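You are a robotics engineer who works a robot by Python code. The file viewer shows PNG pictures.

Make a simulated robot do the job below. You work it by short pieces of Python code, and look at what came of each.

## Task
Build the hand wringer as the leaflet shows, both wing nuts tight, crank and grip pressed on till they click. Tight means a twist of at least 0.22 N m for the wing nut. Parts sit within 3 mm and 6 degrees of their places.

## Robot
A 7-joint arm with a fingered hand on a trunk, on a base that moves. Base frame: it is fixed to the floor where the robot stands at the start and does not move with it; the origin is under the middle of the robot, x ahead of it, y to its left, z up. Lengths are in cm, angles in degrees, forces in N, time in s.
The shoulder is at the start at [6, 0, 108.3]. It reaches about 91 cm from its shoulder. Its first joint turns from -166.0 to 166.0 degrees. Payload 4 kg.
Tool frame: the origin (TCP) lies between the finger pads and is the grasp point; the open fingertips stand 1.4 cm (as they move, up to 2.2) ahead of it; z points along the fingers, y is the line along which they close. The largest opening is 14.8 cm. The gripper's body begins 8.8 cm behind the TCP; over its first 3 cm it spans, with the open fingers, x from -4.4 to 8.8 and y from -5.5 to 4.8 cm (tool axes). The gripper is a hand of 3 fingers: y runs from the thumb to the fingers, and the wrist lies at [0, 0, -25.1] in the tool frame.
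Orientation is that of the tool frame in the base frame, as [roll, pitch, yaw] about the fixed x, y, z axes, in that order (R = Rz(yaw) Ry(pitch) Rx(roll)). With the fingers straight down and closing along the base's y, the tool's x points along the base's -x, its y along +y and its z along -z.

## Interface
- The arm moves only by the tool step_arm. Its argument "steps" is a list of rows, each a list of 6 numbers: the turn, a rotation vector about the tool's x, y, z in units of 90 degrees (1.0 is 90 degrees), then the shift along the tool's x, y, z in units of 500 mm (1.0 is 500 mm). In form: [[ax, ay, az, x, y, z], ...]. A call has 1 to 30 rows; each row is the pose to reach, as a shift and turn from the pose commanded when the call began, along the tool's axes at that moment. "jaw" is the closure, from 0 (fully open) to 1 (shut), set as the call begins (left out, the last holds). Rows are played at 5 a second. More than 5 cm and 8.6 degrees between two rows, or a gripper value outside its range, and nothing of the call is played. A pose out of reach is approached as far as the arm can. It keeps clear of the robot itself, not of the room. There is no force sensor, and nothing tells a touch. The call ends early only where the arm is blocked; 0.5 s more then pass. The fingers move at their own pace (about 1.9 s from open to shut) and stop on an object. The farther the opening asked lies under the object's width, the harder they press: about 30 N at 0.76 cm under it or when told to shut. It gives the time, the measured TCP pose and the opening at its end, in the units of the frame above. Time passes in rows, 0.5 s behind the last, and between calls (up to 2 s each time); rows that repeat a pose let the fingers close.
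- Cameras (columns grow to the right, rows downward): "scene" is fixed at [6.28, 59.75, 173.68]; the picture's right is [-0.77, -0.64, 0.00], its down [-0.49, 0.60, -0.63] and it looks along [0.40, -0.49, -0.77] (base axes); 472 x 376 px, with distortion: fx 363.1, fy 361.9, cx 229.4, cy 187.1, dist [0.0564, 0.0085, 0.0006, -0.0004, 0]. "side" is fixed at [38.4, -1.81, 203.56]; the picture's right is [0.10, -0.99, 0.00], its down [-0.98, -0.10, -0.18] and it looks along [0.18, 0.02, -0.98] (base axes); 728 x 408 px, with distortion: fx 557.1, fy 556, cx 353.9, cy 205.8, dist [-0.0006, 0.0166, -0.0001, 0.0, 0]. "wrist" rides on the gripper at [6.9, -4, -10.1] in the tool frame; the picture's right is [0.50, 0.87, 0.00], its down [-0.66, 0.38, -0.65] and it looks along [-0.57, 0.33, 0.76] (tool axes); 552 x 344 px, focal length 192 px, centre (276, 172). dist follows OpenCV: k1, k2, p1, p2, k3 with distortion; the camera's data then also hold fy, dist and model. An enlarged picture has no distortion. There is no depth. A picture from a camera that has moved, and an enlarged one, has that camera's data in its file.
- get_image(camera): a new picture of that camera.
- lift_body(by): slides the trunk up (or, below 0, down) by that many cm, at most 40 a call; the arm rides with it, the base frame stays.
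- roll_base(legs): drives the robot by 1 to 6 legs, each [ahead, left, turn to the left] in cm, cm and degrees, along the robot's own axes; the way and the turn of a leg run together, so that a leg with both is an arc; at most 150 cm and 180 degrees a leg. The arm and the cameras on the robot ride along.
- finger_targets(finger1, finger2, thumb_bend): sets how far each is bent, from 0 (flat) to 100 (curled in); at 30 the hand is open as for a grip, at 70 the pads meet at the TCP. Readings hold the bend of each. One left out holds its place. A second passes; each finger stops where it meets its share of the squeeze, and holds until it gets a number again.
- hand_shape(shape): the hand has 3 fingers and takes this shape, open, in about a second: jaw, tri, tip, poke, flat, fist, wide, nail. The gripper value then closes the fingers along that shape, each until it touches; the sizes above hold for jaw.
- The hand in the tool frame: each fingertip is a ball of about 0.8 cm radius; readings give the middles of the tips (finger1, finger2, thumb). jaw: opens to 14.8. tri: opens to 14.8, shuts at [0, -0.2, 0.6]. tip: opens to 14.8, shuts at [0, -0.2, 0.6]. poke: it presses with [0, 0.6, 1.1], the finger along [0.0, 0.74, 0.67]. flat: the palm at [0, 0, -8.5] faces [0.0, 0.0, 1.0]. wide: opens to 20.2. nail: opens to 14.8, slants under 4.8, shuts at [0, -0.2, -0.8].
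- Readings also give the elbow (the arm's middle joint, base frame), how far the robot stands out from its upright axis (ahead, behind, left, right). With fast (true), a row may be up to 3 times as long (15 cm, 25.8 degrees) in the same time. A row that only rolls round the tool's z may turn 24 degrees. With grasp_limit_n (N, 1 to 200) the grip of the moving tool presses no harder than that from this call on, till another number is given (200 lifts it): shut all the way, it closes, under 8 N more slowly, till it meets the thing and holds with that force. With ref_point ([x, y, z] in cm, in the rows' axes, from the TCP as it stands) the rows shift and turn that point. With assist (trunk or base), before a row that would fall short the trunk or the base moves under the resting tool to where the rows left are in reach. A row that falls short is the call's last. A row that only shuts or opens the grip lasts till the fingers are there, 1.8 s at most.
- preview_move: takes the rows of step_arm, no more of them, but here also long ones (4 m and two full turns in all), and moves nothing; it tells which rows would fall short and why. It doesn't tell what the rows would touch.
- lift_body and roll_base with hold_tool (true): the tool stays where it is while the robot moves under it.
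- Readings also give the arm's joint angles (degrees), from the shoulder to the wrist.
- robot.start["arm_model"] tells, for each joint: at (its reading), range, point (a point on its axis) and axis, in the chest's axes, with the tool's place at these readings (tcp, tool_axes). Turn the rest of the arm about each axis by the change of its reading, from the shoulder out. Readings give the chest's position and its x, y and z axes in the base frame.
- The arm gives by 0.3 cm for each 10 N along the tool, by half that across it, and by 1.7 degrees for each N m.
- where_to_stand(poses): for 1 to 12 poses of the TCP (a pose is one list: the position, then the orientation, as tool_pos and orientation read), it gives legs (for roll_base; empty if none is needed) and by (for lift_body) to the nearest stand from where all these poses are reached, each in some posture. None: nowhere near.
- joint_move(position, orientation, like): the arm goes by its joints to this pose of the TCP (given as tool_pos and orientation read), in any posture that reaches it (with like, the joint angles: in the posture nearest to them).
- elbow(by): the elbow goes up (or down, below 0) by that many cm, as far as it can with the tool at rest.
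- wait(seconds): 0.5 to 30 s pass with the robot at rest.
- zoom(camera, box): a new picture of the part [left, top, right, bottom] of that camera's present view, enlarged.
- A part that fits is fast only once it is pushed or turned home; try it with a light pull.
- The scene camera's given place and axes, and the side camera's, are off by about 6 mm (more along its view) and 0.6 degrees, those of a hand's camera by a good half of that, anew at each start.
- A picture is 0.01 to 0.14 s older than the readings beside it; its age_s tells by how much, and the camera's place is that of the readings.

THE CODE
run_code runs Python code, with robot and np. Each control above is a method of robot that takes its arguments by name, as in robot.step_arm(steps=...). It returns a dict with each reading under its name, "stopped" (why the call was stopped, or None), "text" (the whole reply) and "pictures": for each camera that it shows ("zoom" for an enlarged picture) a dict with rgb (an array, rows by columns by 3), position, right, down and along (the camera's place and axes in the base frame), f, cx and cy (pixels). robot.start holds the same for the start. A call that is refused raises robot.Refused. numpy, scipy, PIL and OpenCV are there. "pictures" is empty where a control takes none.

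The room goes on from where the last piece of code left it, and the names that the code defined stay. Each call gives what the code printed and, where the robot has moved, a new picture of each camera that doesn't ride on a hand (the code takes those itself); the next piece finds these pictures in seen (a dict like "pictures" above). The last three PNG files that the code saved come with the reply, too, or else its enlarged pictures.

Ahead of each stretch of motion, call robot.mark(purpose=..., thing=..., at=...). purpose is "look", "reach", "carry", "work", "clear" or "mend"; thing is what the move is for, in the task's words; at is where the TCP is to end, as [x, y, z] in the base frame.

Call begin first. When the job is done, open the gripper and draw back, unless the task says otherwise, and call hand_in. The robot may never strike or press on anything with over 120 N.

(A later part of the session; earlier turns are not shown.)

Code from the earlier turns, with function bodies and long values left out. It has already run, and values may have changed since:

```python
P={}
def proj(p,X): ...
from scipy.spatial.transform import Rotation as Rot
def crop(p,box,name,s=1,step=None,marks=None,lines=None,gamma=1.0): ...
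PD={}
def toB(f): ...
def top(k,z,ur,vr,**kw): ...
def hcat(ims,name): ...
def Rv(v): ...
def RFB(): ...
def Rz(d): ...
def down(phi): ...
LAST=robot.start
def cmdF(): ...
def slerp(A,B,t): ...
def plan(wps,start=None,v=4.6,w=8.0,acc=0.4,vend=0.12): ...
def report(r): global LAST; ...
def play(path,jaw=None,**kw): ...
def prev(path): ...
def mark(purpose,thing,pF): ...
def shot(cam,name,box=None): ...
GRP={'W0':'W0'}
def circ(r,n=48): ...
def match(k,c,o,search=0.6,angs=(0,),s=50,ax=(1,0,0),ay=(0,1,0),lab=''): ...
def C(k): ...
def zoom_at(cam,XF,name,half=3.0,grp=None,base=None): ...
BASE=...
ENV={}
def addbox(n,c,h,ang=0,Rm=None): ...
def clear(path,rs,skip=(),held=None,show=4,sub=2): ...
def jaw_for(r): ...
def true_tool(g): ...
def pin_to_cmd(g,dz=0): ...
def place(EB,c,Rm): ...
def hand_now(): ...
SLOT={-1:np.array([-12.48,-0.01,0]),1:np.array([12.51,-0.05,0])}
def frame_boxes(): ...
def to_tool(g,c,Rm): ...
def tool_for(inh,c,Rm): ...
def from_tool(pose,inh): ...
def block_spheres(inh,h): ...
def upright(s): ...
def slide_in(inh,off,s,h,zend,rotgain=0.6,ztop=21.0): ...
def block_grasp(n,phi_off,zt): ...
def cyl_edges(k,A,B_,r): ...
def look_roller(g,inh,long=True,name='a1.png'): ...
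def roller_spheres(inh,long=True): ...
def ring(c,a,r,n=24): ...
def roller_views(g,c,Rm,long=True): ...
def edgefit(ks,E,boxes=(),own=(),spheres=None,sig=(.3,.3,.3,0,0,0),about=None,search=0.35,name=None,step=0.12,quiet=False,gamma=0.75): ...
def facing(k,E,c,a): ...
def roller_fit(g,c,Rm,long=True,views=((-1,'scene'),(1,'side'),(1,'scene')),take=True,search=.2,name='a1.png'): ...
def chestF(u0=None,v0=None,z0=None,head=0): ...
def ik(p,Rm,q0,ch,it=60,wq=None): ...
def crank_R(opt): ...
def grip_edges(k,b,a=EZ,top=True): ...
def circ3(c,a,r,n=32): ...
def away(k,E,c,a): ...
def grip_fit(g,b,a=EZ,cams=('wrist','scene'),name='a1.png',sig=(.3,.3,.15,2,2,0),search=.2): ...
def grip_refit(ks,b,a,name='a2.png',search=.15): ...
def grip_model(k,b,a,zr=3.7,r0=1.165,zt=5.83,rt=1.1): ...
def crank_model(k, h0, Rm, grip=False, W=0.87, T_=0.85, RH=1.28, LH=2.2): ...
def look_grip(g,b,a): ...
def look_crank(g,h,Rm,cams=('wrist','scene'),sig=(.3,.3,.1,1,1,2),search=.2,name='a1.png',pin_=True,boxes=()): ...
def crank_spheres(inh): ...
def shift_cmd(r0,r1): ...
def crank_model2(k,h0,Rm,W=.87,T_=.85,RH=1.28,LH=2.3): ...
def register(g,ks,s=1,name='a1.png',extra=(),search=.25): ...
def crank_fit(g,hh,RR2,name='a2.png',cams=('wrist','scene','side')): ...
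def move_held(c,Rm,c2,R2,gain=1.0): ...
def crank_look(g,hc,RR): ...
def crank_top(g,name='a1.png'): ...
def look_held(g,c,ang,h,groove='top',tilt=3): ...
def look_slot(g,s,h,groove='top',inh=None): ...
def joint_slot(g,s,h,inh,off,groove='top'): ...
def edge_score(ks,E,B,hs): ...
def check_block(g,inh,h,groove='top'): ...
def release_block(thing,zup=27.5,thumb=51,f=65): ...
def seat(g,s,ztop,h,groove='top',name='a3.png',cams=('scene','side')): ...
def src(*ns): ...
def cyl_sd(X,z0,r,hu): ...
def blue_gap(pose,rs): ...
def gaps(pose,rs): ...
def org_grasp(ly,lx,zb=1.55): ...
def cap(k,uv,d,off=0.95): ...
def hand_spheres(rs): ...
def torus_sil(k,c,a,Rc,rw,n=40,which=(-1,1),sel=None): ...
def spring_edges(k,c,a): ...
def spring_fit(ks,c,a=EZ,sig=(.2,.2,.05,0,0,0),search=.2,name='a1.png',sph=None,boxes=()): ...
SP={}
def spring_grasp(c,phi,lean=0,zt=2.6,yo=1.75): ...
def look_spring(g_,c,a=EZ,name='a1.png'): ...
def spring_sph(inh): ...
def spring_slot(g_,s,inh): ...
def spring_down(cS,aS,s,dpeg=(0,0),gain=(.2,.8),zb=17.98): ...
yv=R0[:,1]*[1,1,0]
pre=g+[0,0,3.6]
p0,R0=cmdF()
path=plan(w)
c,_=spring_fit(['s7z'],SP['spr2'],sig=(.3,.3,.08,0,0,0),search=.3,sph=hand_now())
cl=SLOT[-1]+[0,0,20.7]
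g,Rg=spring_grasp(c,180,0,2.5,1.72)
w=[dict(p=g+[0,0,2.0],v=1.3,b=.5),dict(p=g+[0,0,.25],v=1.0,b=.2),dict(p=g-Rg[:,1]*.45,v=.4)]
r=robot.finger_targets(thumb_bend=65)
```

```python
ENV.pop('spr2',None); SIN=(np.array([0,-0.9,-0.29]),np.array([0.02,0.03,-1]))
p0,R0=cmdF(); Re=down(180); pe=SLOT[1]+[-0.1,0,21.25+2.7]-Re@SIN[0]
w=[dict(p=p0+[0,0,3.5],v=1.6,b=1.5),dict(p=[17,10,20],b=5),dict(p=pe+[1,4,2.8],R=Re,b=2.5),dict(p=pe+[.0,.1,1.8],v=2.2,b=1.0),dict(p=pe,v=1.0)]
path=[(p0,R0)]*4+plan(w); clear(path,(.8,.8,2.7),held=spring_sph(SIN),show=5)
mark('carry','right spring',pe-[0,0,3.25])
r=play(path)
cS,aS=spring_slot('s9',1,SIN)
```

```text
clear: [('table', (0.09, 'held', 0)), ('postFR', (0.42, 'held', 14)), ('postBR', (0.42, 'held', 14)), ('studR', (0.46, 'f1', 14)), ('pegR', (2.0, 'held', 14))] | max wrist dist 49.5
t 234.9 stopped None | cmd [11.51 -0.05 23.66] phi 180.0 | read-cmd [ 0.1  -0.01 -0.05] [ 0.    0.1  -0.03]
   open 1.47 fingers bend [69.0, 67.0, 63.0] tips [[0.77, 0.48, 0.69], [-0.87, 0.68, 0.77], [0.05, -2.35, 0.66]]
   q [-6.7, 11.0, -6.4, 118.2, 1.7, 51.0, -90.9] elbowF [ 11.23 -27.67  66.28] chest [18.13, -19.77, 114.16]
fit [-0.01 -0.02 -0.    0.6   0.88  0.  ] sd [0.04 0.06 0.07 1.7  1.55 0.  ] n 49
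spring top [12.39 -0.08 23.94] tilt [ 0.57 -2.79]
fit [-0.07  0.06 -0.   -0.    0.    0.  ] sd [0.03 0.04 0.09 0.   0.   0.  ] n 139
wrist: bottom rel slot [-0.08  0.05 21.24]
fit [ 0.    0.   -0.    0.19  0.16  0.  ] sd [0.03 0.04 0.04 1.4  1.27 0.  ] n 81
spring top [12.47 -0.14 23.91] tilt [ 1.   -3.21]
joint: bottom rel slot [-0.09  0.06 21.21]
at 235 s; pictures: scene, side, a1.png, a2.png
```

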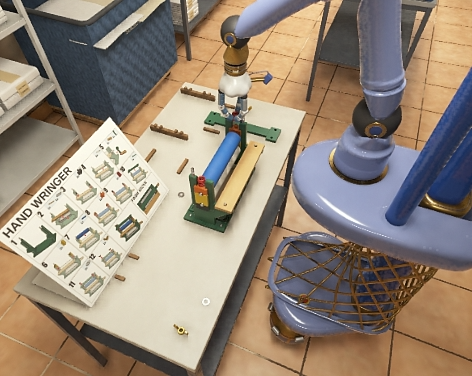

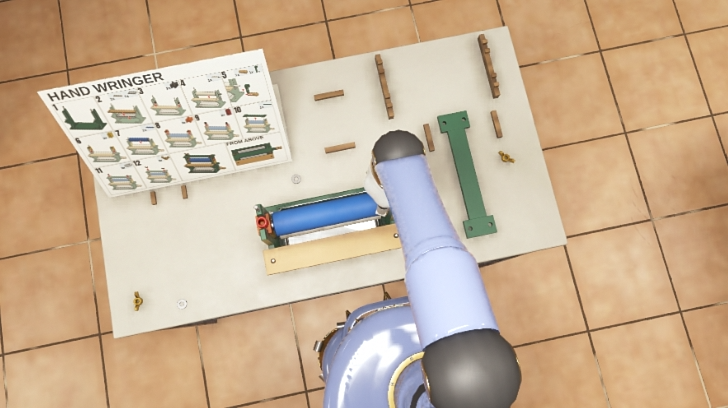

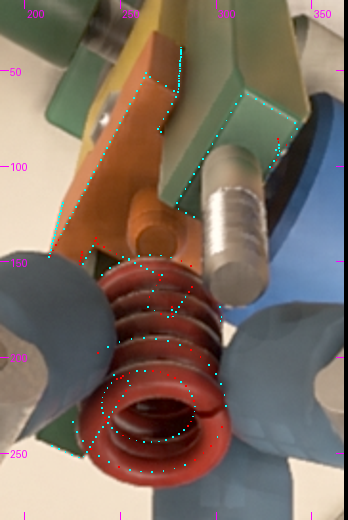

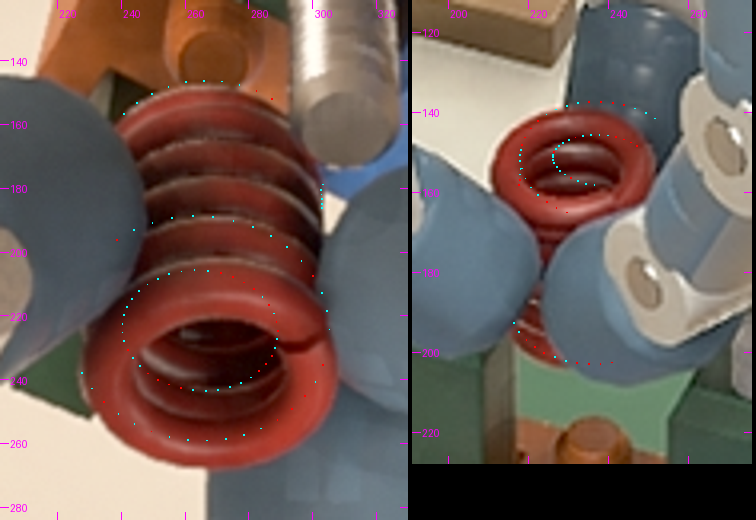

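```python
def spring_multi(g_,c0,y,starts,name='a2.png'):
    keep=PD[g_].copy(); PD[g_][:3]-=RFB()@np.array(y); hs=hand_now(); best=None; ks=[g_+'z',g_+'c']
    for d,tl in starts:
        c=np.array(c0)+d; a=np.array([np.radians(tl[0]),np.radians(tl[1]),1]); a/=np.linalg.norm(a)
        for rep in range(3):
            x=edgefit(ks,{k:spring_edges(k,c,a) for k in ks},boxes=frame_boxes(),spheres=hs*[1,1,1,.9],sig=(.2,.2,.2,5,5,0),about=c,search=[.12,.08,.05][rep],step=.08,quiet=True); c=c+x[:3]; a=Rv(np.radians(x[3:]))@a
        sc=np.mean([edge_score([k],spring_edges(k,c,a),[],hs) for k in ks]); print(c,a[:2]*57.3,'bot',c-a*2.7,'%.3f'%sc)
        if best is None or sc>best[0]: best=(sc,c,a)
    _,c,a=best; edgefit(ks,{k:spring_edges(k,c,a) for k in ks},boxes=frame_boxes(),spheres=hs*[1,1,1,.9],sig=(0,)*6,search=.04,step=.08,quiet=True,name=name); PD[g_]=keep; return c,a
cS,aS=spring_multi('s9',cS,[-.07,.06,0],[([-.2,.4,0],(-3,6)),([-.3,.4,0],(-6,9)),([-.1,.3,0],(0,4)),([-.25,.5,.1],(-5,12))])
```

```text
[12.16  0.15 23.88] [-5.48  2.54] bot [12.42  0.03 21.2 ] 3.578
[12.17  0.15 23.88] [-5.47  2.61] bot [12.42  0.03 21.2 ] 3.577
[12.17  0.15 23.88] [-5.41  2.61] bot [12.42  0.03 21.2 ] 3.577
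[12.17  0.23 23.98] [-5.9  10.68] bot [12.45 -0.27 21.34] 3.203
at 235 s; pictures: a2.png
```

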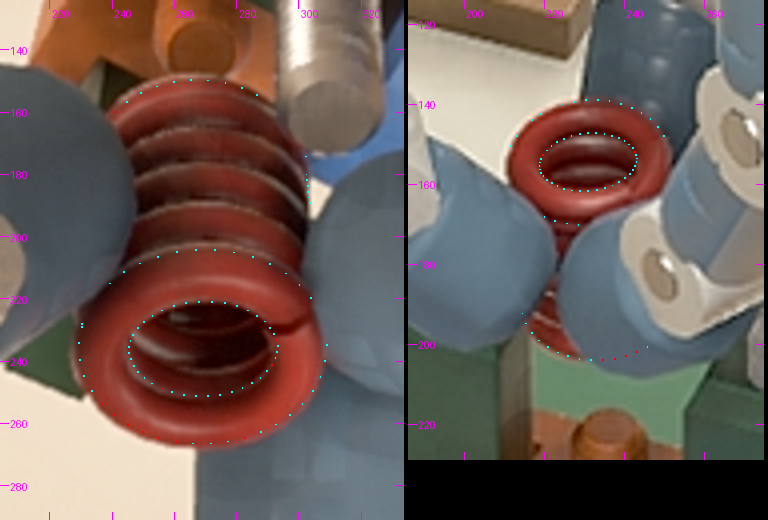

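```python
path=plan(spring_down(cS,aS,1,(0.0,0.0),gain=(.35,.8),zb=18.08)); clear(path,(.9,1.1,2.4),show=4); r=play(path)
t,Rt=true_tool('s9'); SIN3=(Rt.T@(cS+[-.07,.06,0]-t),Rt.T@aS)
shot('wrist','s10'); GRP['s10']='s10'; pin_to_cmd('s10'); t,Rt=true_tool('s10'); c=t+Rt@SIN3[0]
zoom_at('wrist',c-[0,0,1.5],'s10z',half=4,grp='s10',base=P['s10']); spring_fit(['s10z'],c,Rt@SIN3[1],sig=(.15,.15,.2,3,3,0),search=.15,sph=hand_now(),boxes=frame_boxes(),name='a2.png'); print('expected',c)
zoom_at('scene',SLOT[1]+[0,0,19.5],'s10c',half=4,base=BASE['scene']); hcat([crop('s10z',[110,0,440,344],None,s=1.9),crop('s10c',[130,80,340,300],None,s=3)],'a1.png')
```

```text
clear: [('postFR', (-0.1, 'f1', 6)), ('postBR', (0.01, 'f2', 5)), ('studR', (0.24, 'f1', 4)), ('pegR', (0.33, 'f1', 6))] | max wrist dist 39.4
t 236.5 stopped None | cmd [11.68 -0.22 20.57] phi -180.0 | read-cmd [ 0.07 -0.    0.  ] [-0.13 -0.22  0.1 ]
   open 1.46 fingers bend [69.0, 67.0, 63.0] tips [[0.77, 0.48, 0.69], [-0.87, 0.68, 0.77], [0.05, -2.35, 0.66]]
   q [-5.0, 12.8, -6.1, 122.2, 4.5, 43.3, -94.5] elbowF [ 11.52 -26.37  65.99] chest [18.14, -19.77, 114.17]
fit [ 0.01 -0.01  0.02  0.3  -0.39  0.  ] sd [0.05 0.09 0.12 2.07 2.16 0.  ] n 48
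spring top [12.31  0.04 20.83] tilt [-4.56 -0.29]
expected [12.27  0.04 20.78]
at 237 s; pictures: scene, side, a2.png, a1.png
```

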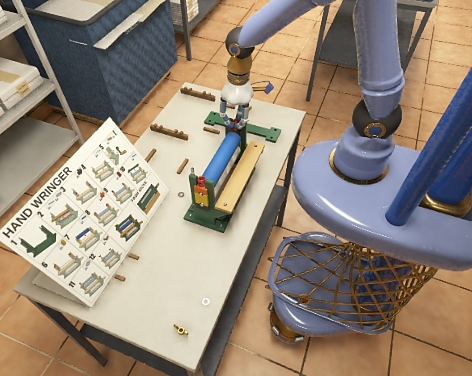

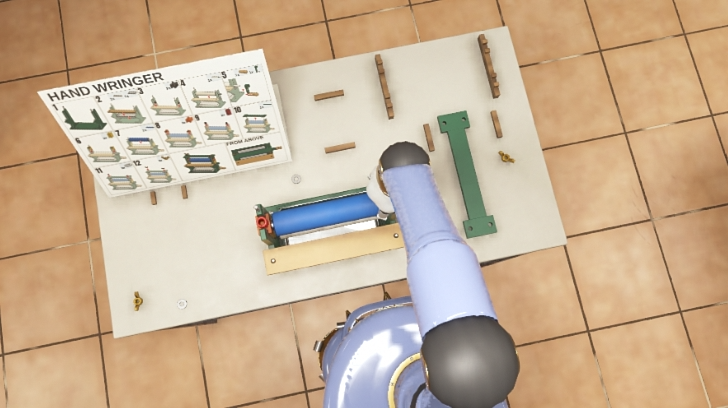

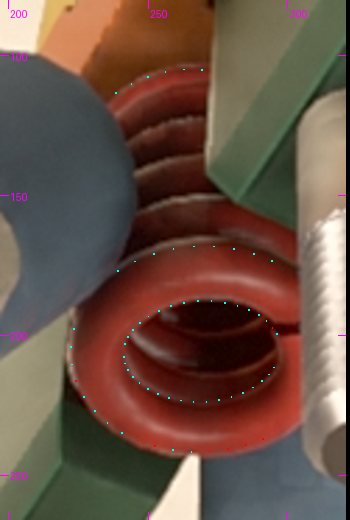

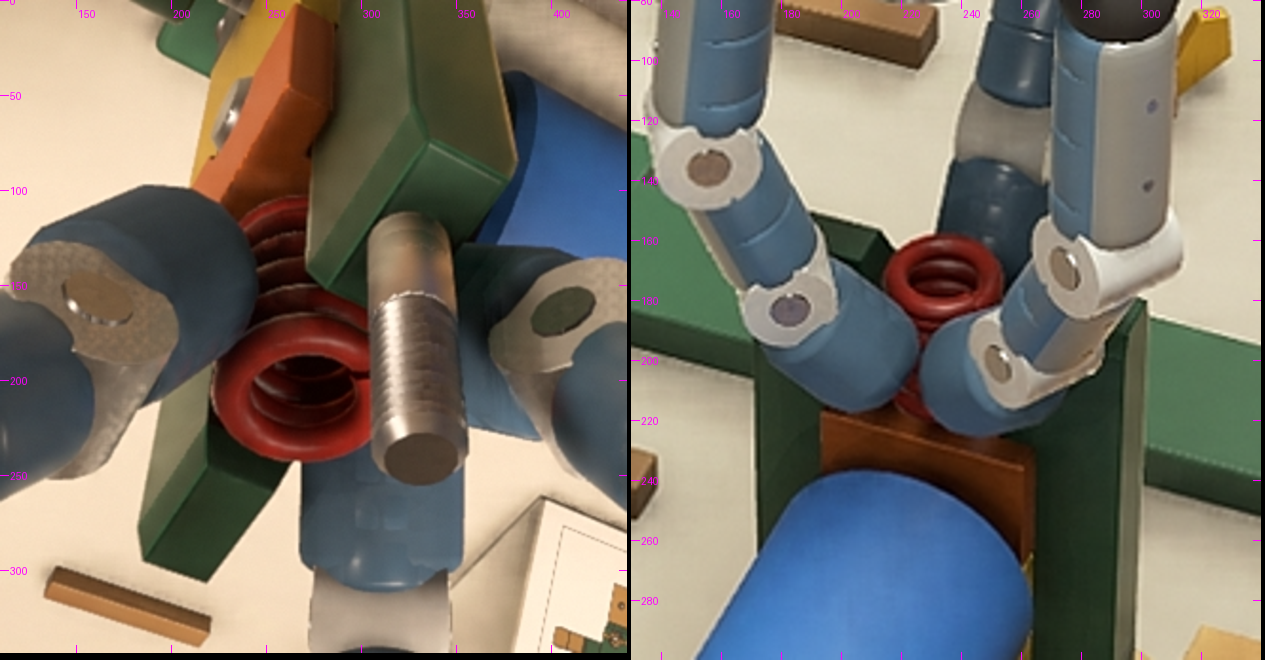

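```python
p0,R0=cmdF(); yv=R0[:,1]*[1,1,0]
w=[dict(p=p0+yv*0.75+[0,0,.05],v=.4,b=.05),dict(p=p0+yv*0.85+[0,0,.4],v=.3,b=.1),dict(p=p0+yv*0.85+[0,0,3.2],v=2.5,b=1.5),dict(p=p0+yv*0.4+[0,0.8,6.2],v=2.5)]
path=plan(w,vend=.3); clear(path,(.9,.9,4.3),show=4)
release_block('right spring',zup=26.8,thumb=51,f=69); r=play(path)
c=SLOT[1]+[0,0,20.8]; zoom_at('scene',c-[0,0,1.5],'s11c',half=4,base=BASE['scene'])
spring_fit(['s11c'],c,sig=(.1,.1,.3,2,2,0),boxes=frame_boxes(),sph=hand_now()); crop('s11c',[130,80,340,300],'a2.png',s=3)
addbox('sprR',SLOT[1]+[0,0,19.4],[1.0,1.0,1.4])
shot('side','barS',[415,100,520,250]); crop('barS',[200,0,530,408],'a3.png',s=2.2)
```

```text
clear: [('postFR', (0.26, 'f1', 0)), ('postBR', (0.33, 'f2', 0)), ('pegR', (0.61, 'f2', 0)), ('studR', (0.68, 'f1', 0))] | max wrist dist 41.2
t 237.8 stopped None | cmd [11.68 -0.22 20.57] phi -180.0 | read-cmd [ 0.06 -0.01 -0.03] [-0.13 -0.22  0.1 ]
   open 2.45 fingers bend [69.0, 68.0, 57.0] tips [[0.84, 0.51, 0.62], [-0.97, 0.6, 0.69], [-0.03, -3.39, 0.72]]
   q [-5.0, 12.8, -6.1, 122.3, 4.5, 43.3, -94.5] elbowF [ 11.52 -26.37  65.99] chest [18.14, -19.76, 114.16]
t 239.5 stopped None | cmd [11.28  0.58 26.77] phi -180.0 | read-cmd [0.04 0.02 0.02] [-0.13 -0.22  0.1 ]
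   open 3.37 fingers bend [69.0, 68.0, 51.0] tips [[0.84, 0.51, 0.62], [-1.0, 0.57, 0.65], [-0.02, -4.33, 0.55]]
   q [-5.5, 8.0, -5.9, 115.8, 3.2, 54.5, -92.4] elbowF [ 11.56 -29.1   66.53] chest [18.15, -19.76, 114.16]
fit [ 0.   -0.01  0.    0.47  0.31 -0.  ] sd [0.09 0.04 0.09 1.25 1.51 0.  ] n 127
spring top [12.53 -0.07 20.92] tilt [ 0.72 -1.21]
at 239 s; pictures: scene, side, a1.png, a2.png, a3.png
```

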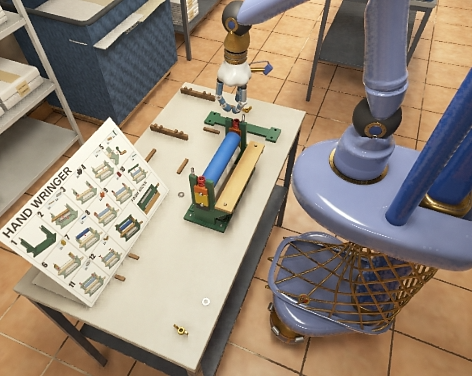

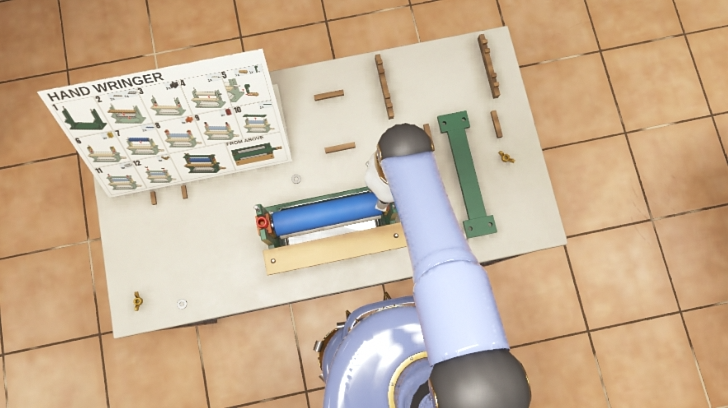

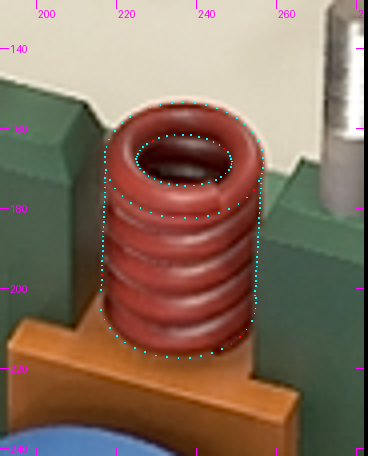

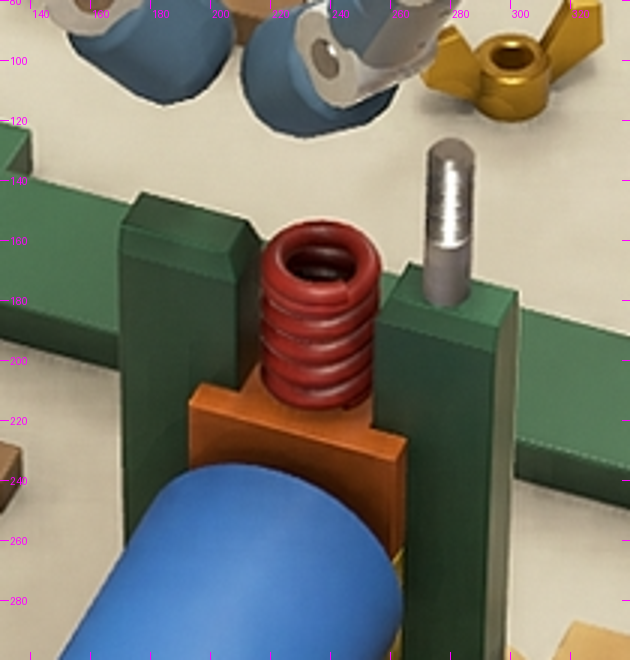

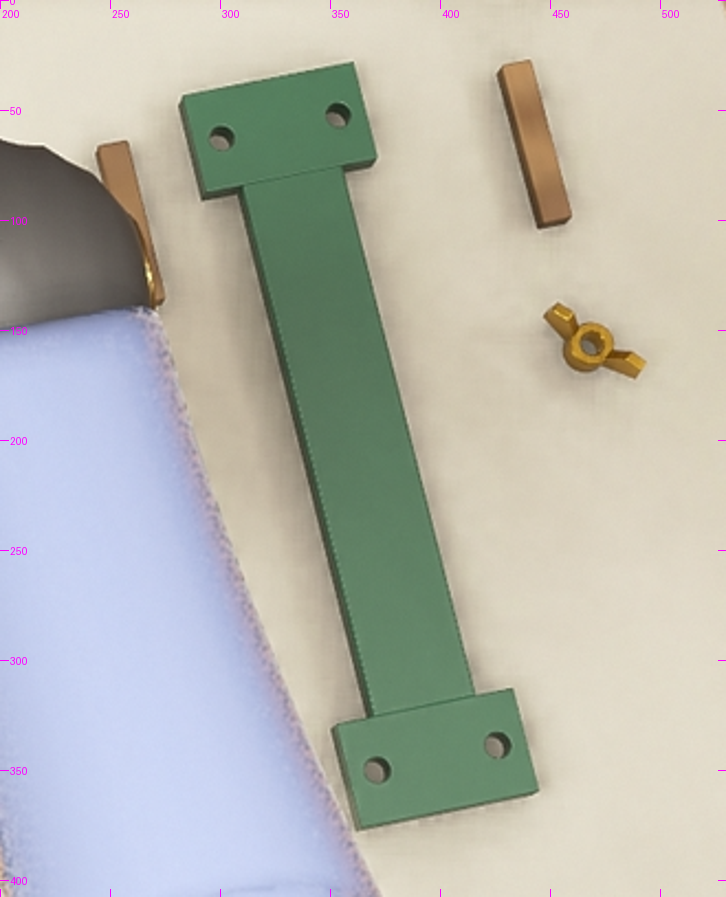

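```python
BAR=dict(L=14.43,Lp=10.53,W=3.375,w=1.955,t=1.19,hx=12.48,hy=2.3,hr=.49)
def bar_model():
    b=BAR; L,Lp,W,w_,t=b['L'],b['Lp'],b['W'],b['w'],b['t']
    ring_=[(-L,-W),(-Lp,-W),(-Lp,-w_),(Lp,-w_),(Lp,-W),(L,-W),(L,W),(Lp,W),(Lp,w_),(-Lp,w_),(-Lp,W),(-L,W)]; E=[]
    for a,c_ in zip(ring_,ring_[1:]+ring_[:1]):
        E+=[(np.array([*a,0.]),np.array([*c_,0.])),(np.array([*a,-t]),np.array([*c_,-t])),(np.array([*a,0.]),np.array([*a,-t]))]
    for sx in(-1,1):
        for sy in(-1,1): E+=circ3([sx*b['hx'],sy*b['hy'],0.002],[0,0,1],b['hr'],20)
    B=[([0,0,-t/2],[Lp,w_,t/2])]+[([s*(L+Lp)/2,0,-t/2],[(L-Lp)/2,W,t/2]) for s in(-1,1)]
    return E,B
def bar_fit(ks,c,Rm,sig=(.2,.2,.2,2,1,1),search=.2,name='a1.png',sph=None,boxes=()):
    c=np.array(c,float)
    for rep in range(2):
        E,B=place(bar_model(),c,Rm); x=edgefit(ks,E,own=B,boxes=boxes,spheres=sph,sig=sig,about=c,search=[search,.06][rep],name=name if rep else None,quiet=not rep); c=c+x[:3]; Rm=Rv(np.radians(x[3:]))@Rm
    print('bar',c,'rotvec',Rot.from_matrix(Rm).as_rotvec()*57.3); return c,Rm
cbar=np.array([32.43,5.17,1.17]); ks=[]
for s in(-1,1):
    for cam in('side','scene'):
        k='bar0%d%s'%(s,cam); zoom_at(cam,cbar+[0,s*12,0],k,half=4.5,base=BASE[cam]); ks.append(k)
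cbar,Rbar=bar_fit(ks,cbar,Rz(90),sig=(.2,.2,.1,0,0,1),sph=hand_now(),boxes=frame_boxes())
Rg=down(180); g=cbar+Rg[:,1]*1.07; g[2]=1.6; pre=g+[0,0,3.2]; p0,R0=cmdF()
w=[dict(p=[22,4.5,25],b=6),dict(p=pre+[-1,0,6],R=Rg,b=3),dict(p=pre,v=2.5)]
path=plan(w); clear(path+[(g,Rg)],4.3,show=6); prev(path)
```

```text
fit [ 0.    0.   -0.01  0.    0.    0.  ] sd [0.01 0.01 0.02 0.   0.   0.04] n 1477
bar [32.47  5.17  1.08] rotvec [ 0.   -0.   90.01]
clear: [('bar', (-1.02, 'f1', 10)), ('table', (0.18, 'f1', 10)), ('studR', (0.73, 'f1', 1)), ('stk1', (2.74, 'f2', 10)), ('postFR', (3.56, 'f1', 1)), ('sprR', (3.63, 'f1', 1))] | max wrist dist 47.3
10 rows; every row is in reach
fingertips at the last pose, as now bent (base frame): [[69.4, -23.4, 84.5], [71.1, -22.9, 84.4], [71.6, -27.7, 84.5]]
at 239 s; pictures: scene, side, a1.png
```

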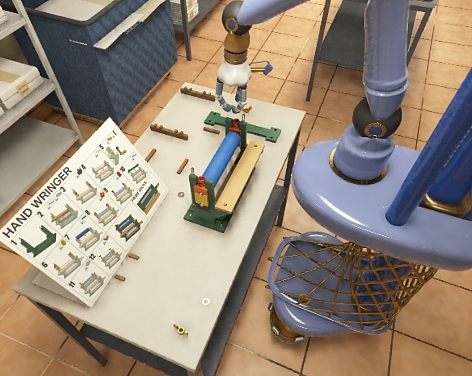

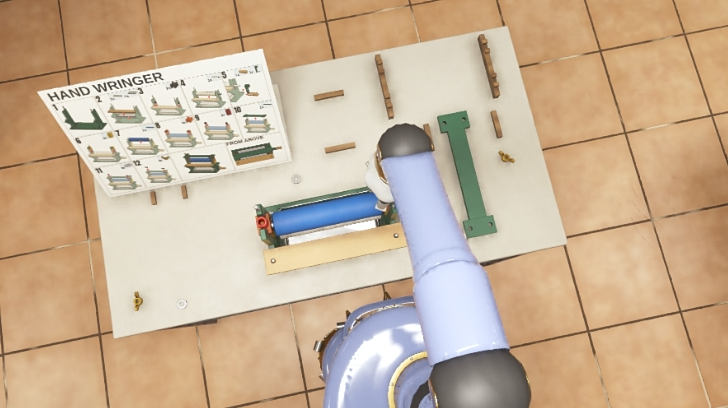

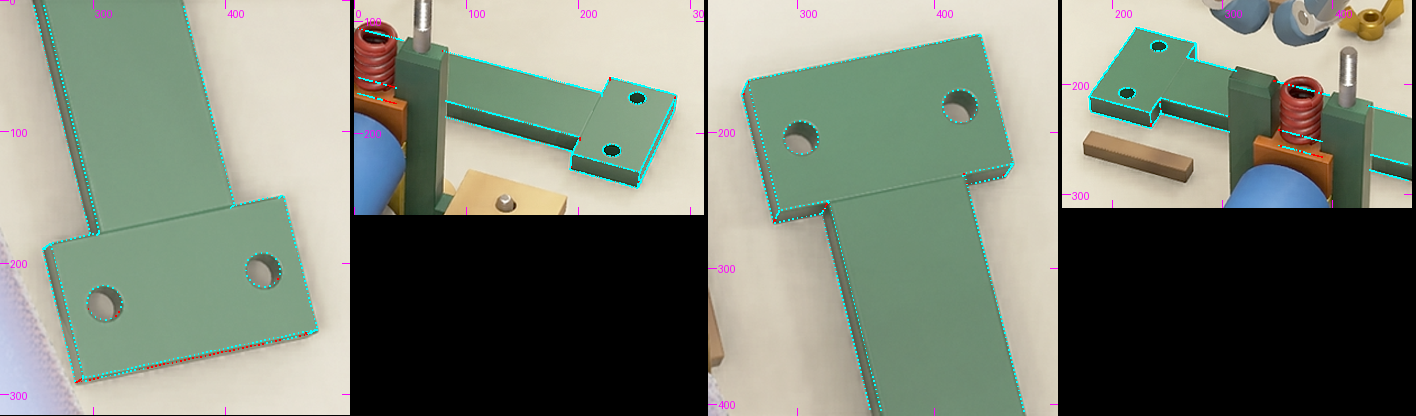

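```python
w=[dict(p=[21,4.5,27],b=6),dict(p=pre+[-1,0,6],R=Rg,b=3),dict(p=pre,v=2.5)]
path=plan(w); clear(path,4.3,show=3)
mark('reach','top bar',g); r=play(path,jaw=jaw_for(4.3),grasp_limit_n=20)
shot('wrist','t1'); GRP['t1']='t1'; pin_to_cmd('t1'); zoom_at('wrist',cbar+[0,12,0],'t1z',half=5,grp='t1',base=P['t1']); zoom_at('wrist',cbar+[0,-2,0],'t1y',half=5,grp='t1',base=P['t1'])
cb2,Rb2=bar_fit(['t1','t1z','t1y'],cbar,Rbar,sig=(.3,.3,.15,0,0,1),sph=hand_now())
```

```text
clear: [('studR', (1.41, 'f1', 0)), ('bar', (2.18, 'f1', 9)), ('table', (3.38, 'f1', 9))] | max wrist dist 46.9
t 241.9 stopped None | cmd [31.4   5.17  4.8 ] phi 180.0 | read-cmd [ 0.15 -0.1  -0.05] [-0.    0.2   0.07]
   open 6.95 jaw bend [51.0, 51.0, 51.0] tips [[3.75, 2.13, 0.6], [-3.65, 2.05, 0.58], [-0.02, -4.33, 0.55]]
   q [16.4, 45.7, -10.5, 102.4, 14.0, 33.3, -125.9] elbowF [ 20.35 -12.01  54.67] chest [18.06, -19.75, 114.36]
fit [-0.01  0.06 -0.03 -0.    0.   -0.04] sd [0.01 0.03 0.02 0.   0.   0.05] n 1177
bar [32.23  5.27  1.17] rotvec [ 0.   -0.   90.03]
at 242 s; pictures: scene, side, a1.png
```

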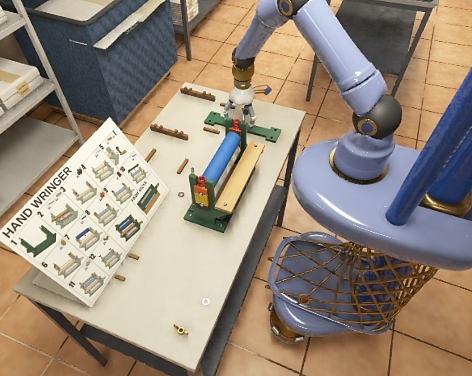

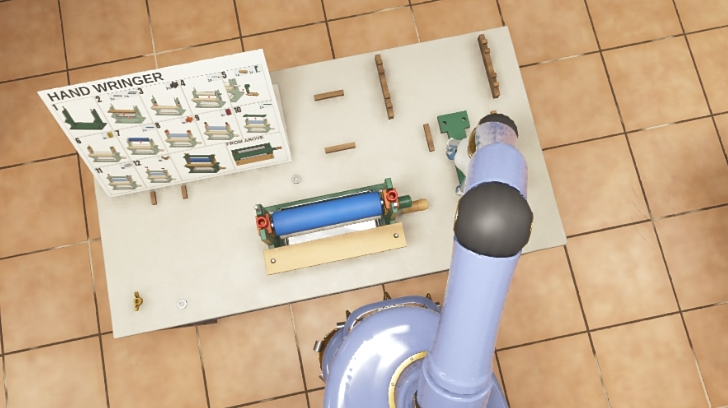

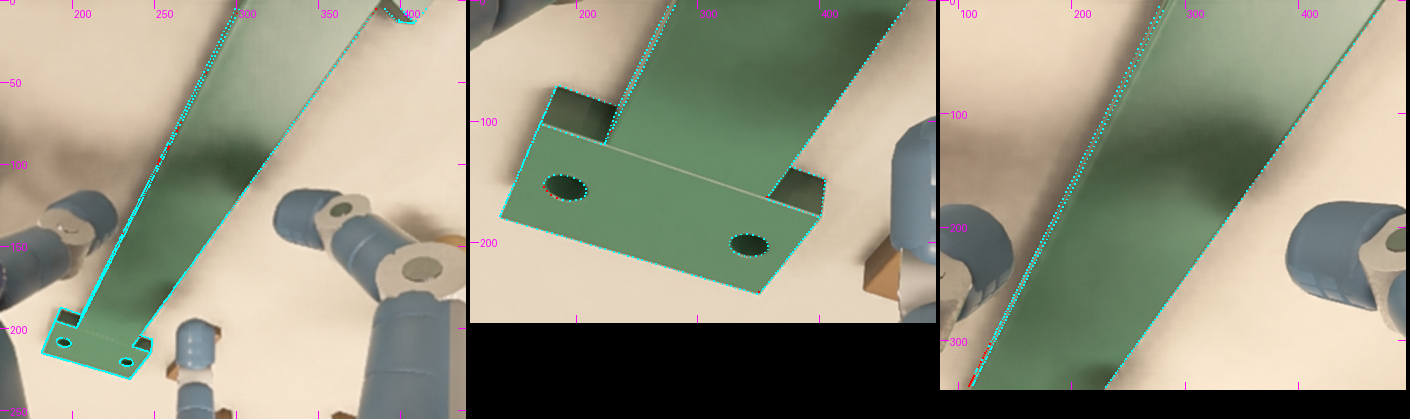

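```python
g=cb2+Rg[:,1]*1.07; g[2]=1.5
w=[dict(p=g+[0,0,1.6],v=1.2,b=.5),dict(p=g+[0,0,.2],v=.9,b=.15),dict(p=g-Rg[:,1]*.45,v=.4)]
r=play(plan(w))
r=robot.finger_targets(thumb_bend=66); report(r)
def look_bar(g_,c,Rm,sig=(.3,.3,.2,1,2,1),name='a1.png',far=1):
    shot('wrist',g_); GRP[g_]=g_; pin_to_cmd(g_); zoom_at('wrist',c+Rm[:,0]*12*far,g_+'z',half=5,grp=g_,base=P[g_])
    c,Rm=bar_fit([g_,g_+'z'],c,Rm,sig=sig,sph=hand_now(),name=name,search=.25); inh=to_tool(g_,c,Rm); print('in hand',inh[0]); return inh
BIN=look_bar('t2',cb2+[-.15,0,0],Rb2)
```

```text
t 243.4 stopped None | cmd [31.61  5.27  1.5 ] phi 180.0 | read-cmd [ 0.15 -0.09  0.02] [-0.    0.2   0.07]
   open 6.95 jaw bend [51.0, 51.0, 51.0] tips [[3.75, 2.13, 0.6], [-3.65, 2.05, 0.58], [-0.02, -4.33, 0.55]]
   q [17.7, 50.0, -9.0, 101.1, 14.3, 30.0, -126.3] elbowF [ 21.25 -10.74  52.76] chest [18.06, -19.74, 114.36]
t 244.7 stopped None | cmd [31.61  5.27  1.5 ] phi 180.0 | read-cmd [ 0.16 -0.09 -0.  ] [0.1  0.1  0.07]
   open 4.9 fingers bend [50.0, 50.0, 63.0] tips [[3.72, 2.4, 0.6], [-3.71, 2.39, 0.59], [0.02, -2.69, 0.91]]
   q [17.7, 50.0, -9.1, 101.1, 14.3, 29.9, -126.3] elbowF [ 21.3  -10.91  53.  ] chest [18.05, -19.75, 114.36]
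fit [-0.03 -0.   -0.02  0.09 -0.03 -0.13] sd [0.02 0.04 0.04 0.26 0.36 0.13] n 650
bar [31.83  5.33  1.2 ] rotvec [-0.19  0.86 90.71]
in hand [-0.06 -0.22  0.3 ]
at 245 s; pictures: scene, side, a1.png
```

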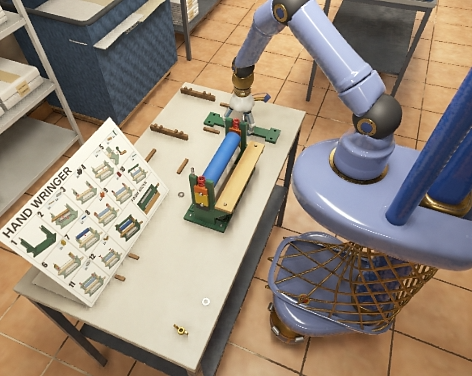

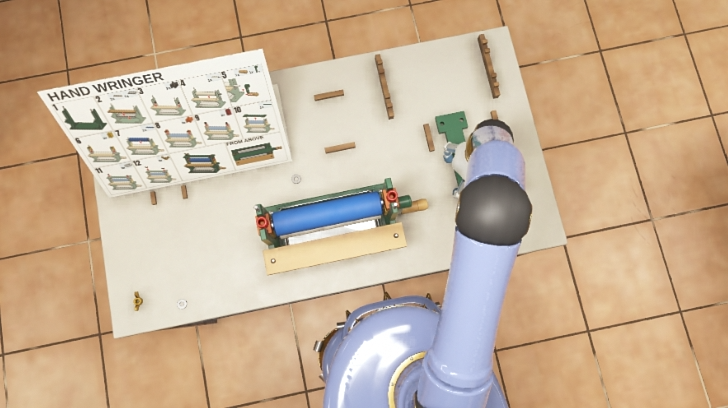

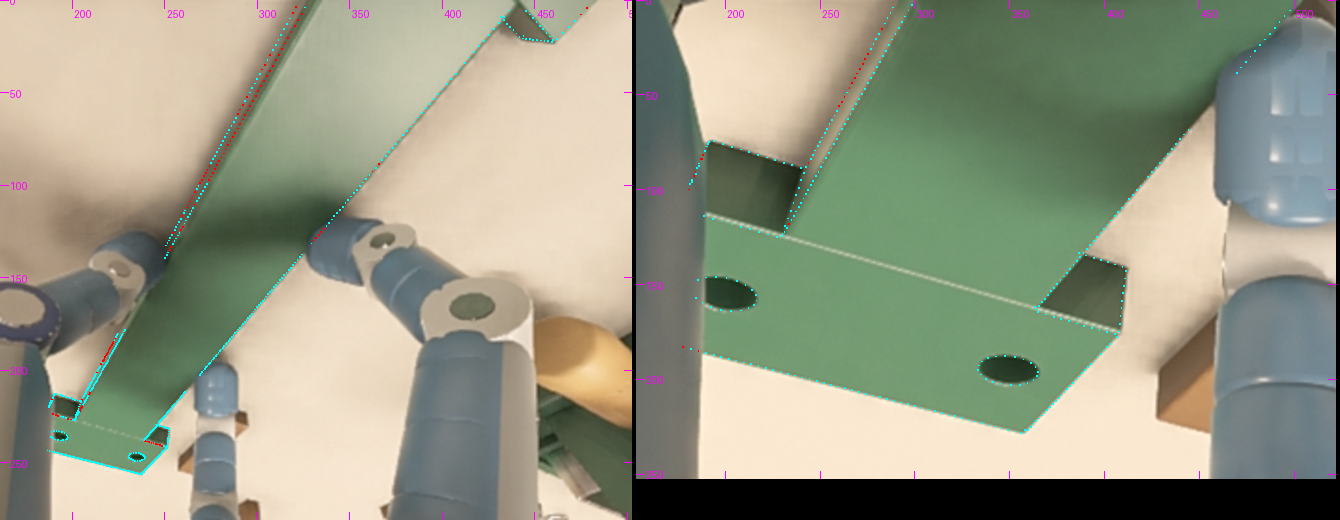

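```python
BAR['w']=1.9; ENV.pop('bar',None)
def bar_sph(inh): return np.array([list(inh[0]+inh[1]@[x,y,-.6])+[.6] for x in list(np.linspace(-13.8,13.8,15))+[-12.5,12.5] for y in((-2.8,-1.4,0,1.4,2.8) if abs(x)>10.6 else (-1.3,0,1.3))])
p0,R0=cmdF(); pe,Re=tool_for(BIN,[-0.12,0.05,25.0+1.19],Rz(0))
w=[dict(p=p0+[0,0,1.2],v=.7,b=.4),dict(p=p0+[0,0,9],v=2.6,b=4),dict(p=[30,3.5,24],R=slerp(R0,Re,.42),v=3.6,b=4),dict(p=pe+[14,0,2.6],R=slerp(R0,Re,.88),v=3.6,b=4),dict(p=pe+[1,0,1.5],R=Re,v=3.4,b=1),dict(p=pe,v=1.0)]
path=plan(w,w=7,acc=0.3); clear(path,(4.4,4.4,2.7),held=bar_sph(BIN),show=6); prev(path)
```

```text
clear: [('table', (0.51, 'held', 0)), ('studR', (0.52, 'held', 11)), ('studL', (1.05, 'held', 21)), ('stk1', (1.52, 'held', 0)), ('postFR', (3.14, 'held', 11)), ('sprR', (3.92, 'held', 11))] | max wrist dist 47.5
22 rows; every row is in reach
fingertips at the last pose, as now bent (base frame): [[57.3, 9.2, 106.1], [59.5, 2.2, 106.2], [53.5, 4.2, 105.8]]
at 245 s; pictures: scene, side
```

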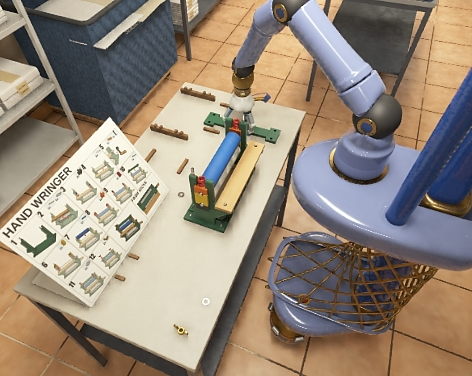

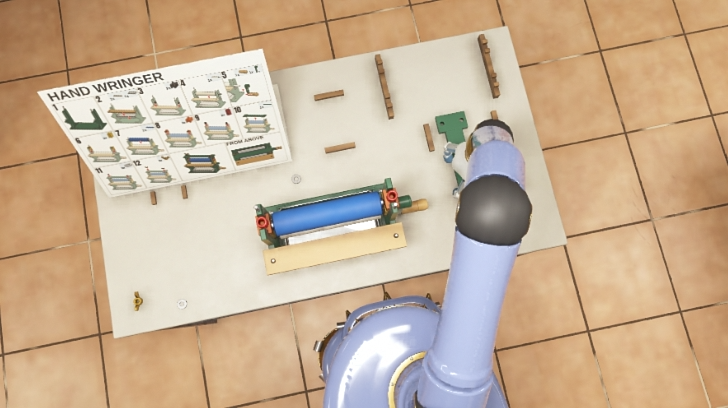

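```python
w=[dict(p=p0+[0,0,1.2],v=.7,b=.4),dict(p=p0+[0,0,9],v=2.6,b=4),dict(p=[30.5,3.5,28.5],R=slerp(R0,Re,.42),v=3.8,b=4.5),dict(p=pe+[14,0,3.0],R=slerp(R0,Re,.88),v=3.6,b=4),dict(p=pe+[1,0,1.5],R=Re,v=3.4,b=1),dict(p=pe,v=1.0)]
path=plan(w,w=7,acc=0.3); clear(path[:-3],(4.4,4.4,2.7),held=bar_sph(BIN),show=5)
mark('carry','top bar',pe-[0,0,3.95]); r=play(path)
c,Rm=from_tool(cmdF(),BIN); BIN=look_bar('t3',c,Rm,sig=(.3,.3,.3,3,3,1),name='a2.png')
c,Rm=from_tool(true_tool('t3'),BIN); ks=[]
for s in(-1,1):
    for cam in('side','scene'):
        k='t3%d%s'%(s,cam); zoom_at(cam,c+[s*12,0,-1],k,half=4.5,base=BASE[cam]); ks.append(k)
cb,Rb=bar_fit(ks,c+[.15,0,0],Rm,sig=(.2,.2,.2,2,1,1),sph=hand_now())
```

```text
clear: [('table', (0.52, 'held', 0)), ('stk1', (1.52, 'held', 0)), ('studR', (3.15, 'held', 18)), ('studL', (3.97, 'held', 18)), ('nutB', (4.78, 'th', 0))] | max wrist dist 48.1
t 249.5 stopped None | cmd [-0.18  0.28 26.49] phi 89.5 | read-cmd [ 0.11  0.02 -0.07] [ 0.15 -0.28 -0.1 ]
   open 3.75 fingers bend [52.0, 52.0, 66.0] tips [[3.71, 1.83, 0.64], [-3.7, 2.05, 0.56], [0.02, -1.9, 0.7]]
   q [-35.6, 12.9, -19.4, 110.7, 4.1, 57.5, 14.8] elbowF [  6.79 -27.95  66.06] chest [18.08, -19.69, 114.17]
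fit [-0.03  0.02 -0.   -0.63 -0.07 -0.06] sd [0.07 0.04 0.08 0.88 0.46 0.26] n 224
bar [-0.28  0.02 26.36] rotvec [-2.38  0.02 -0.56]
in hand [ 0.1  -0.26  0.12]
fit [ 0.01  0.   -0.04 -0.65  0.02  0.04] sd [0.02 0.02 0.05 0.7  0.2  0.08] n 271
bar [-0.13  0.01 26.29] rotvec [-2.95 -0.13 -0.55]
at 250 s; pictures: scene, side, a2.png, a1.png
```

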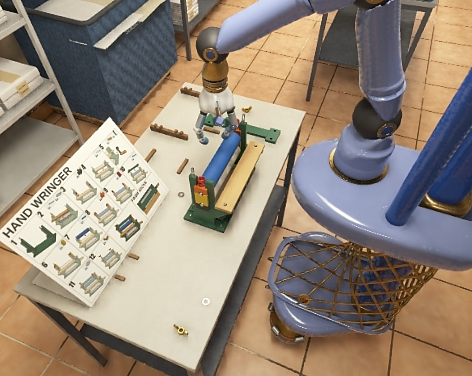

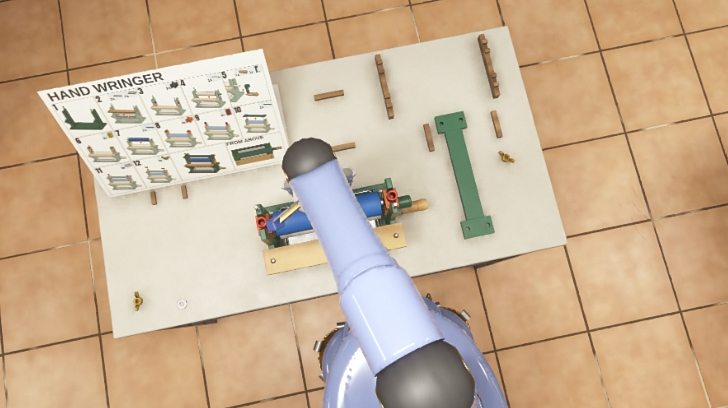

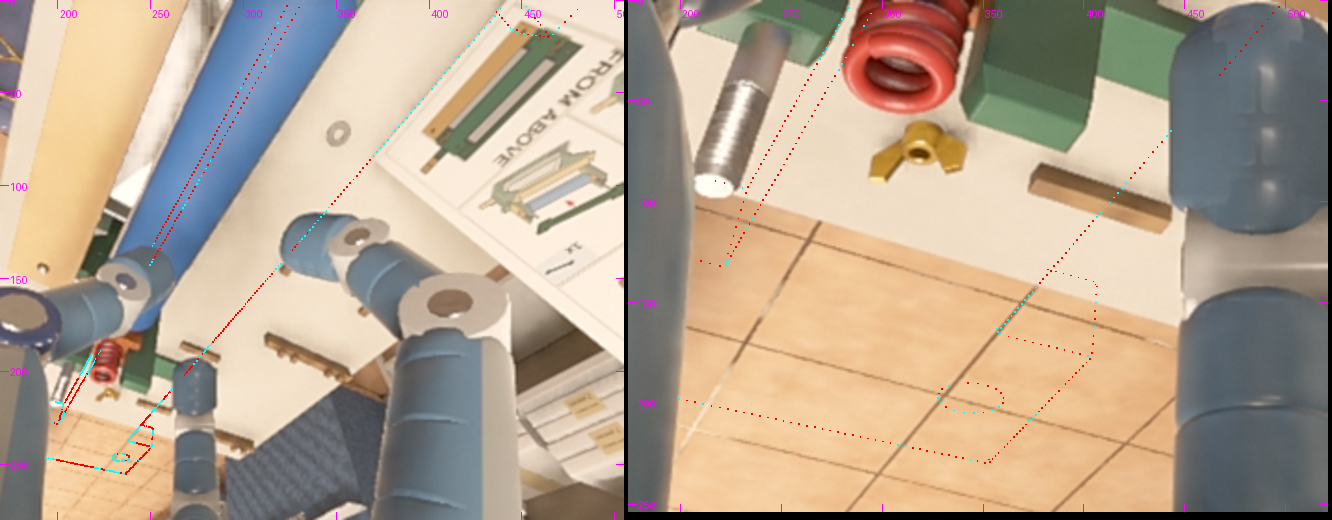

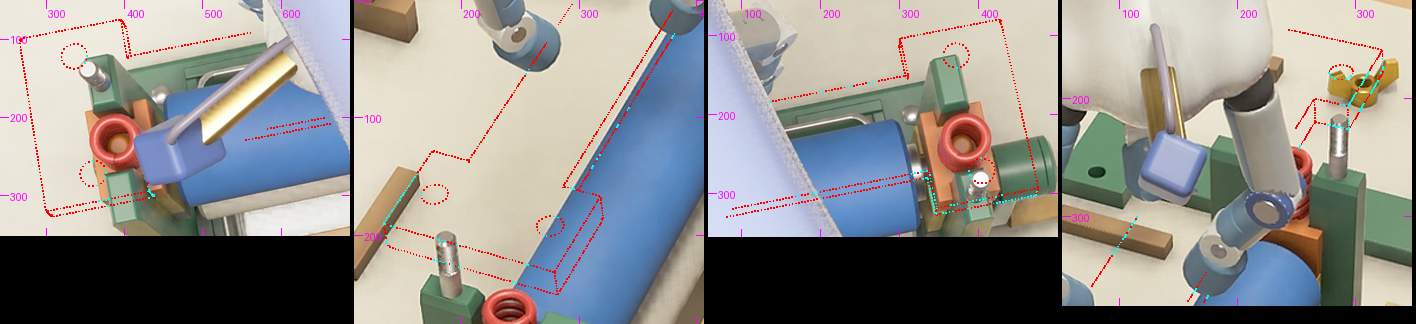

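```python
ks=[]; c=np.array([31.7,5.2,1.1])
for s in(-1,1):
    for cam in('side','scene'):
        k='bar1%d%s'%(s,cam); zoom_at(cam,c+[0,s*12,0],k,half=4.5,base=BASE[cam]); ks.append(k)
hcat([top('bar1-1side',1.1,[27,37],[-11,-3],s=60),top('bar11side',1.1,[27,37],[13,21],s=60)],'a2.png')
res={}
for nm,cc in dict(NL=(29.4,-7.3),NR=(34,-7.3),FL=(29.3,17.6),FR=(33.9,17.6)).items():
    m=match('bar1%dside'%(-1 if nm[0]=='N' else 1),[cc[0],cc[1],1.1],circ(.49),search=1.0); res[nm]=m['c']; print(nm,m['c'],m['score'])
c=np.mean(list(res.values()),0); d=(res['FL']+res['FR']-res['NL']-res['NR']); ang=np.degrees(np.arctan2(d[1],d[0]))
cbar,Rbar=bar_fit(ks,c,Rz(ang),sig=(.2,.2,.1,0,0,1),sph=hand_now(),boxes=frame_boxes())
```

```text
NL [29.58 -7.32  1.1 ] 3.8669198
NR [34.2  -7.32  1.1 ] 4.590037
FL [29.48 17.64  1.1 ] 4.053333
FR [34.06 17.66  1.1 ] 4.6785765
fit [-0.01  0.    0.01  0.   -0.    0.02] sd [0.01 0.01 0.02 0.   0.   0.04] n 1160
bar [31.79  5.16  1.13] rotvec [ 0.   -0.   90.31]
at 250 s; pictures: a2.png, a1.png
```

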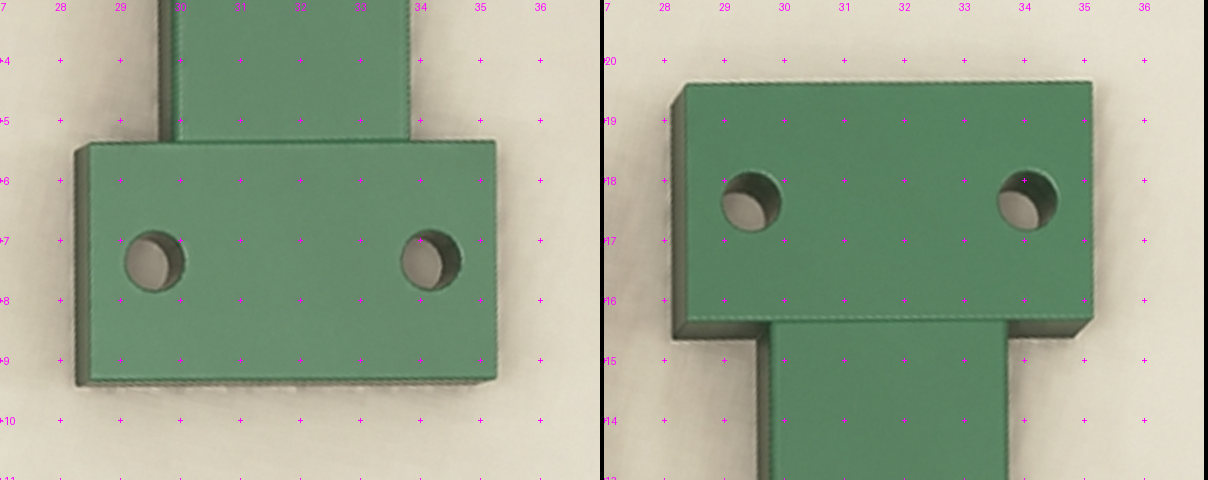

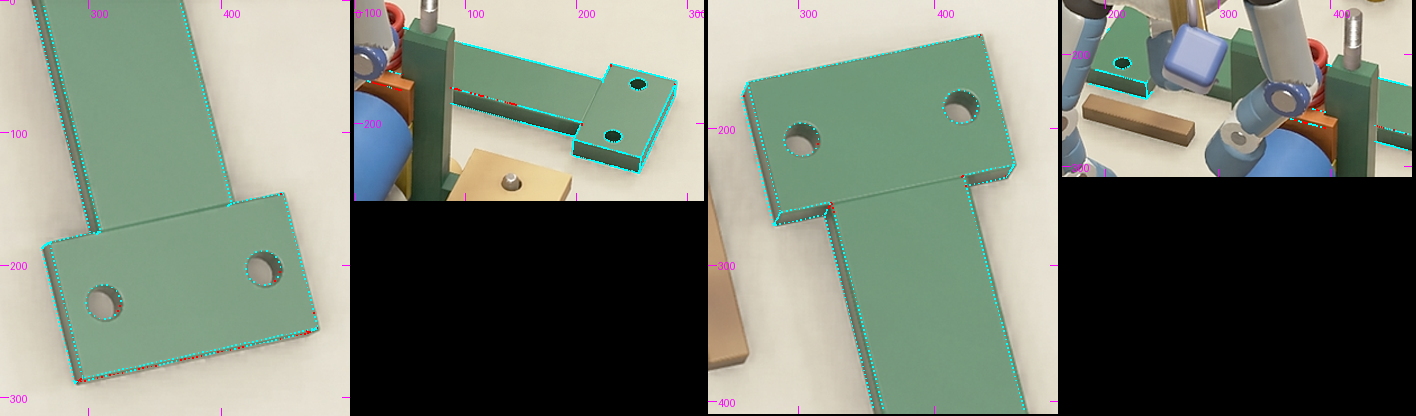

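```python
t,Rt=true_tool('t3'); tips=np.array(LAST['fingertips']); X=t+tips@Rt.T; ims=[]; ang=np.linspace(0,6.29,40)
for i in(0,2):
    for cam in('scene','wrist'):
        k='tip%d%s'%(i,cam); Xi=X[i]+([.15,0,0] if cam=='scene' else 0)
        p=zoom_at(cam,Xi,k,half=2.5,base=BASE[cam] if cam!='wrist' else P['t3'],grp='t3' if cam=='wrist' else None); p=C(k)
        uv=proj(p,toB(Xi)); rad=.8*p['f']/((toB(Xi)-p['position'])@p['along']); hw=rad*3.2
        ims.append(crop(p,[uv[0]-hw,uv[1]-hw,uv[0]+hw,uv[1]+hw],None,s=175/hw,lines=[np.c_[uv[0]+rad*np.cos(ang),uv[1]+rad*np.sin(ang)]]))
hcat(ims,'a1.png')
crop('t2',[190,90,400,240],'a2.png',s=5)
```

```text
at 250 s; pictures: a1.png, a2.png
```

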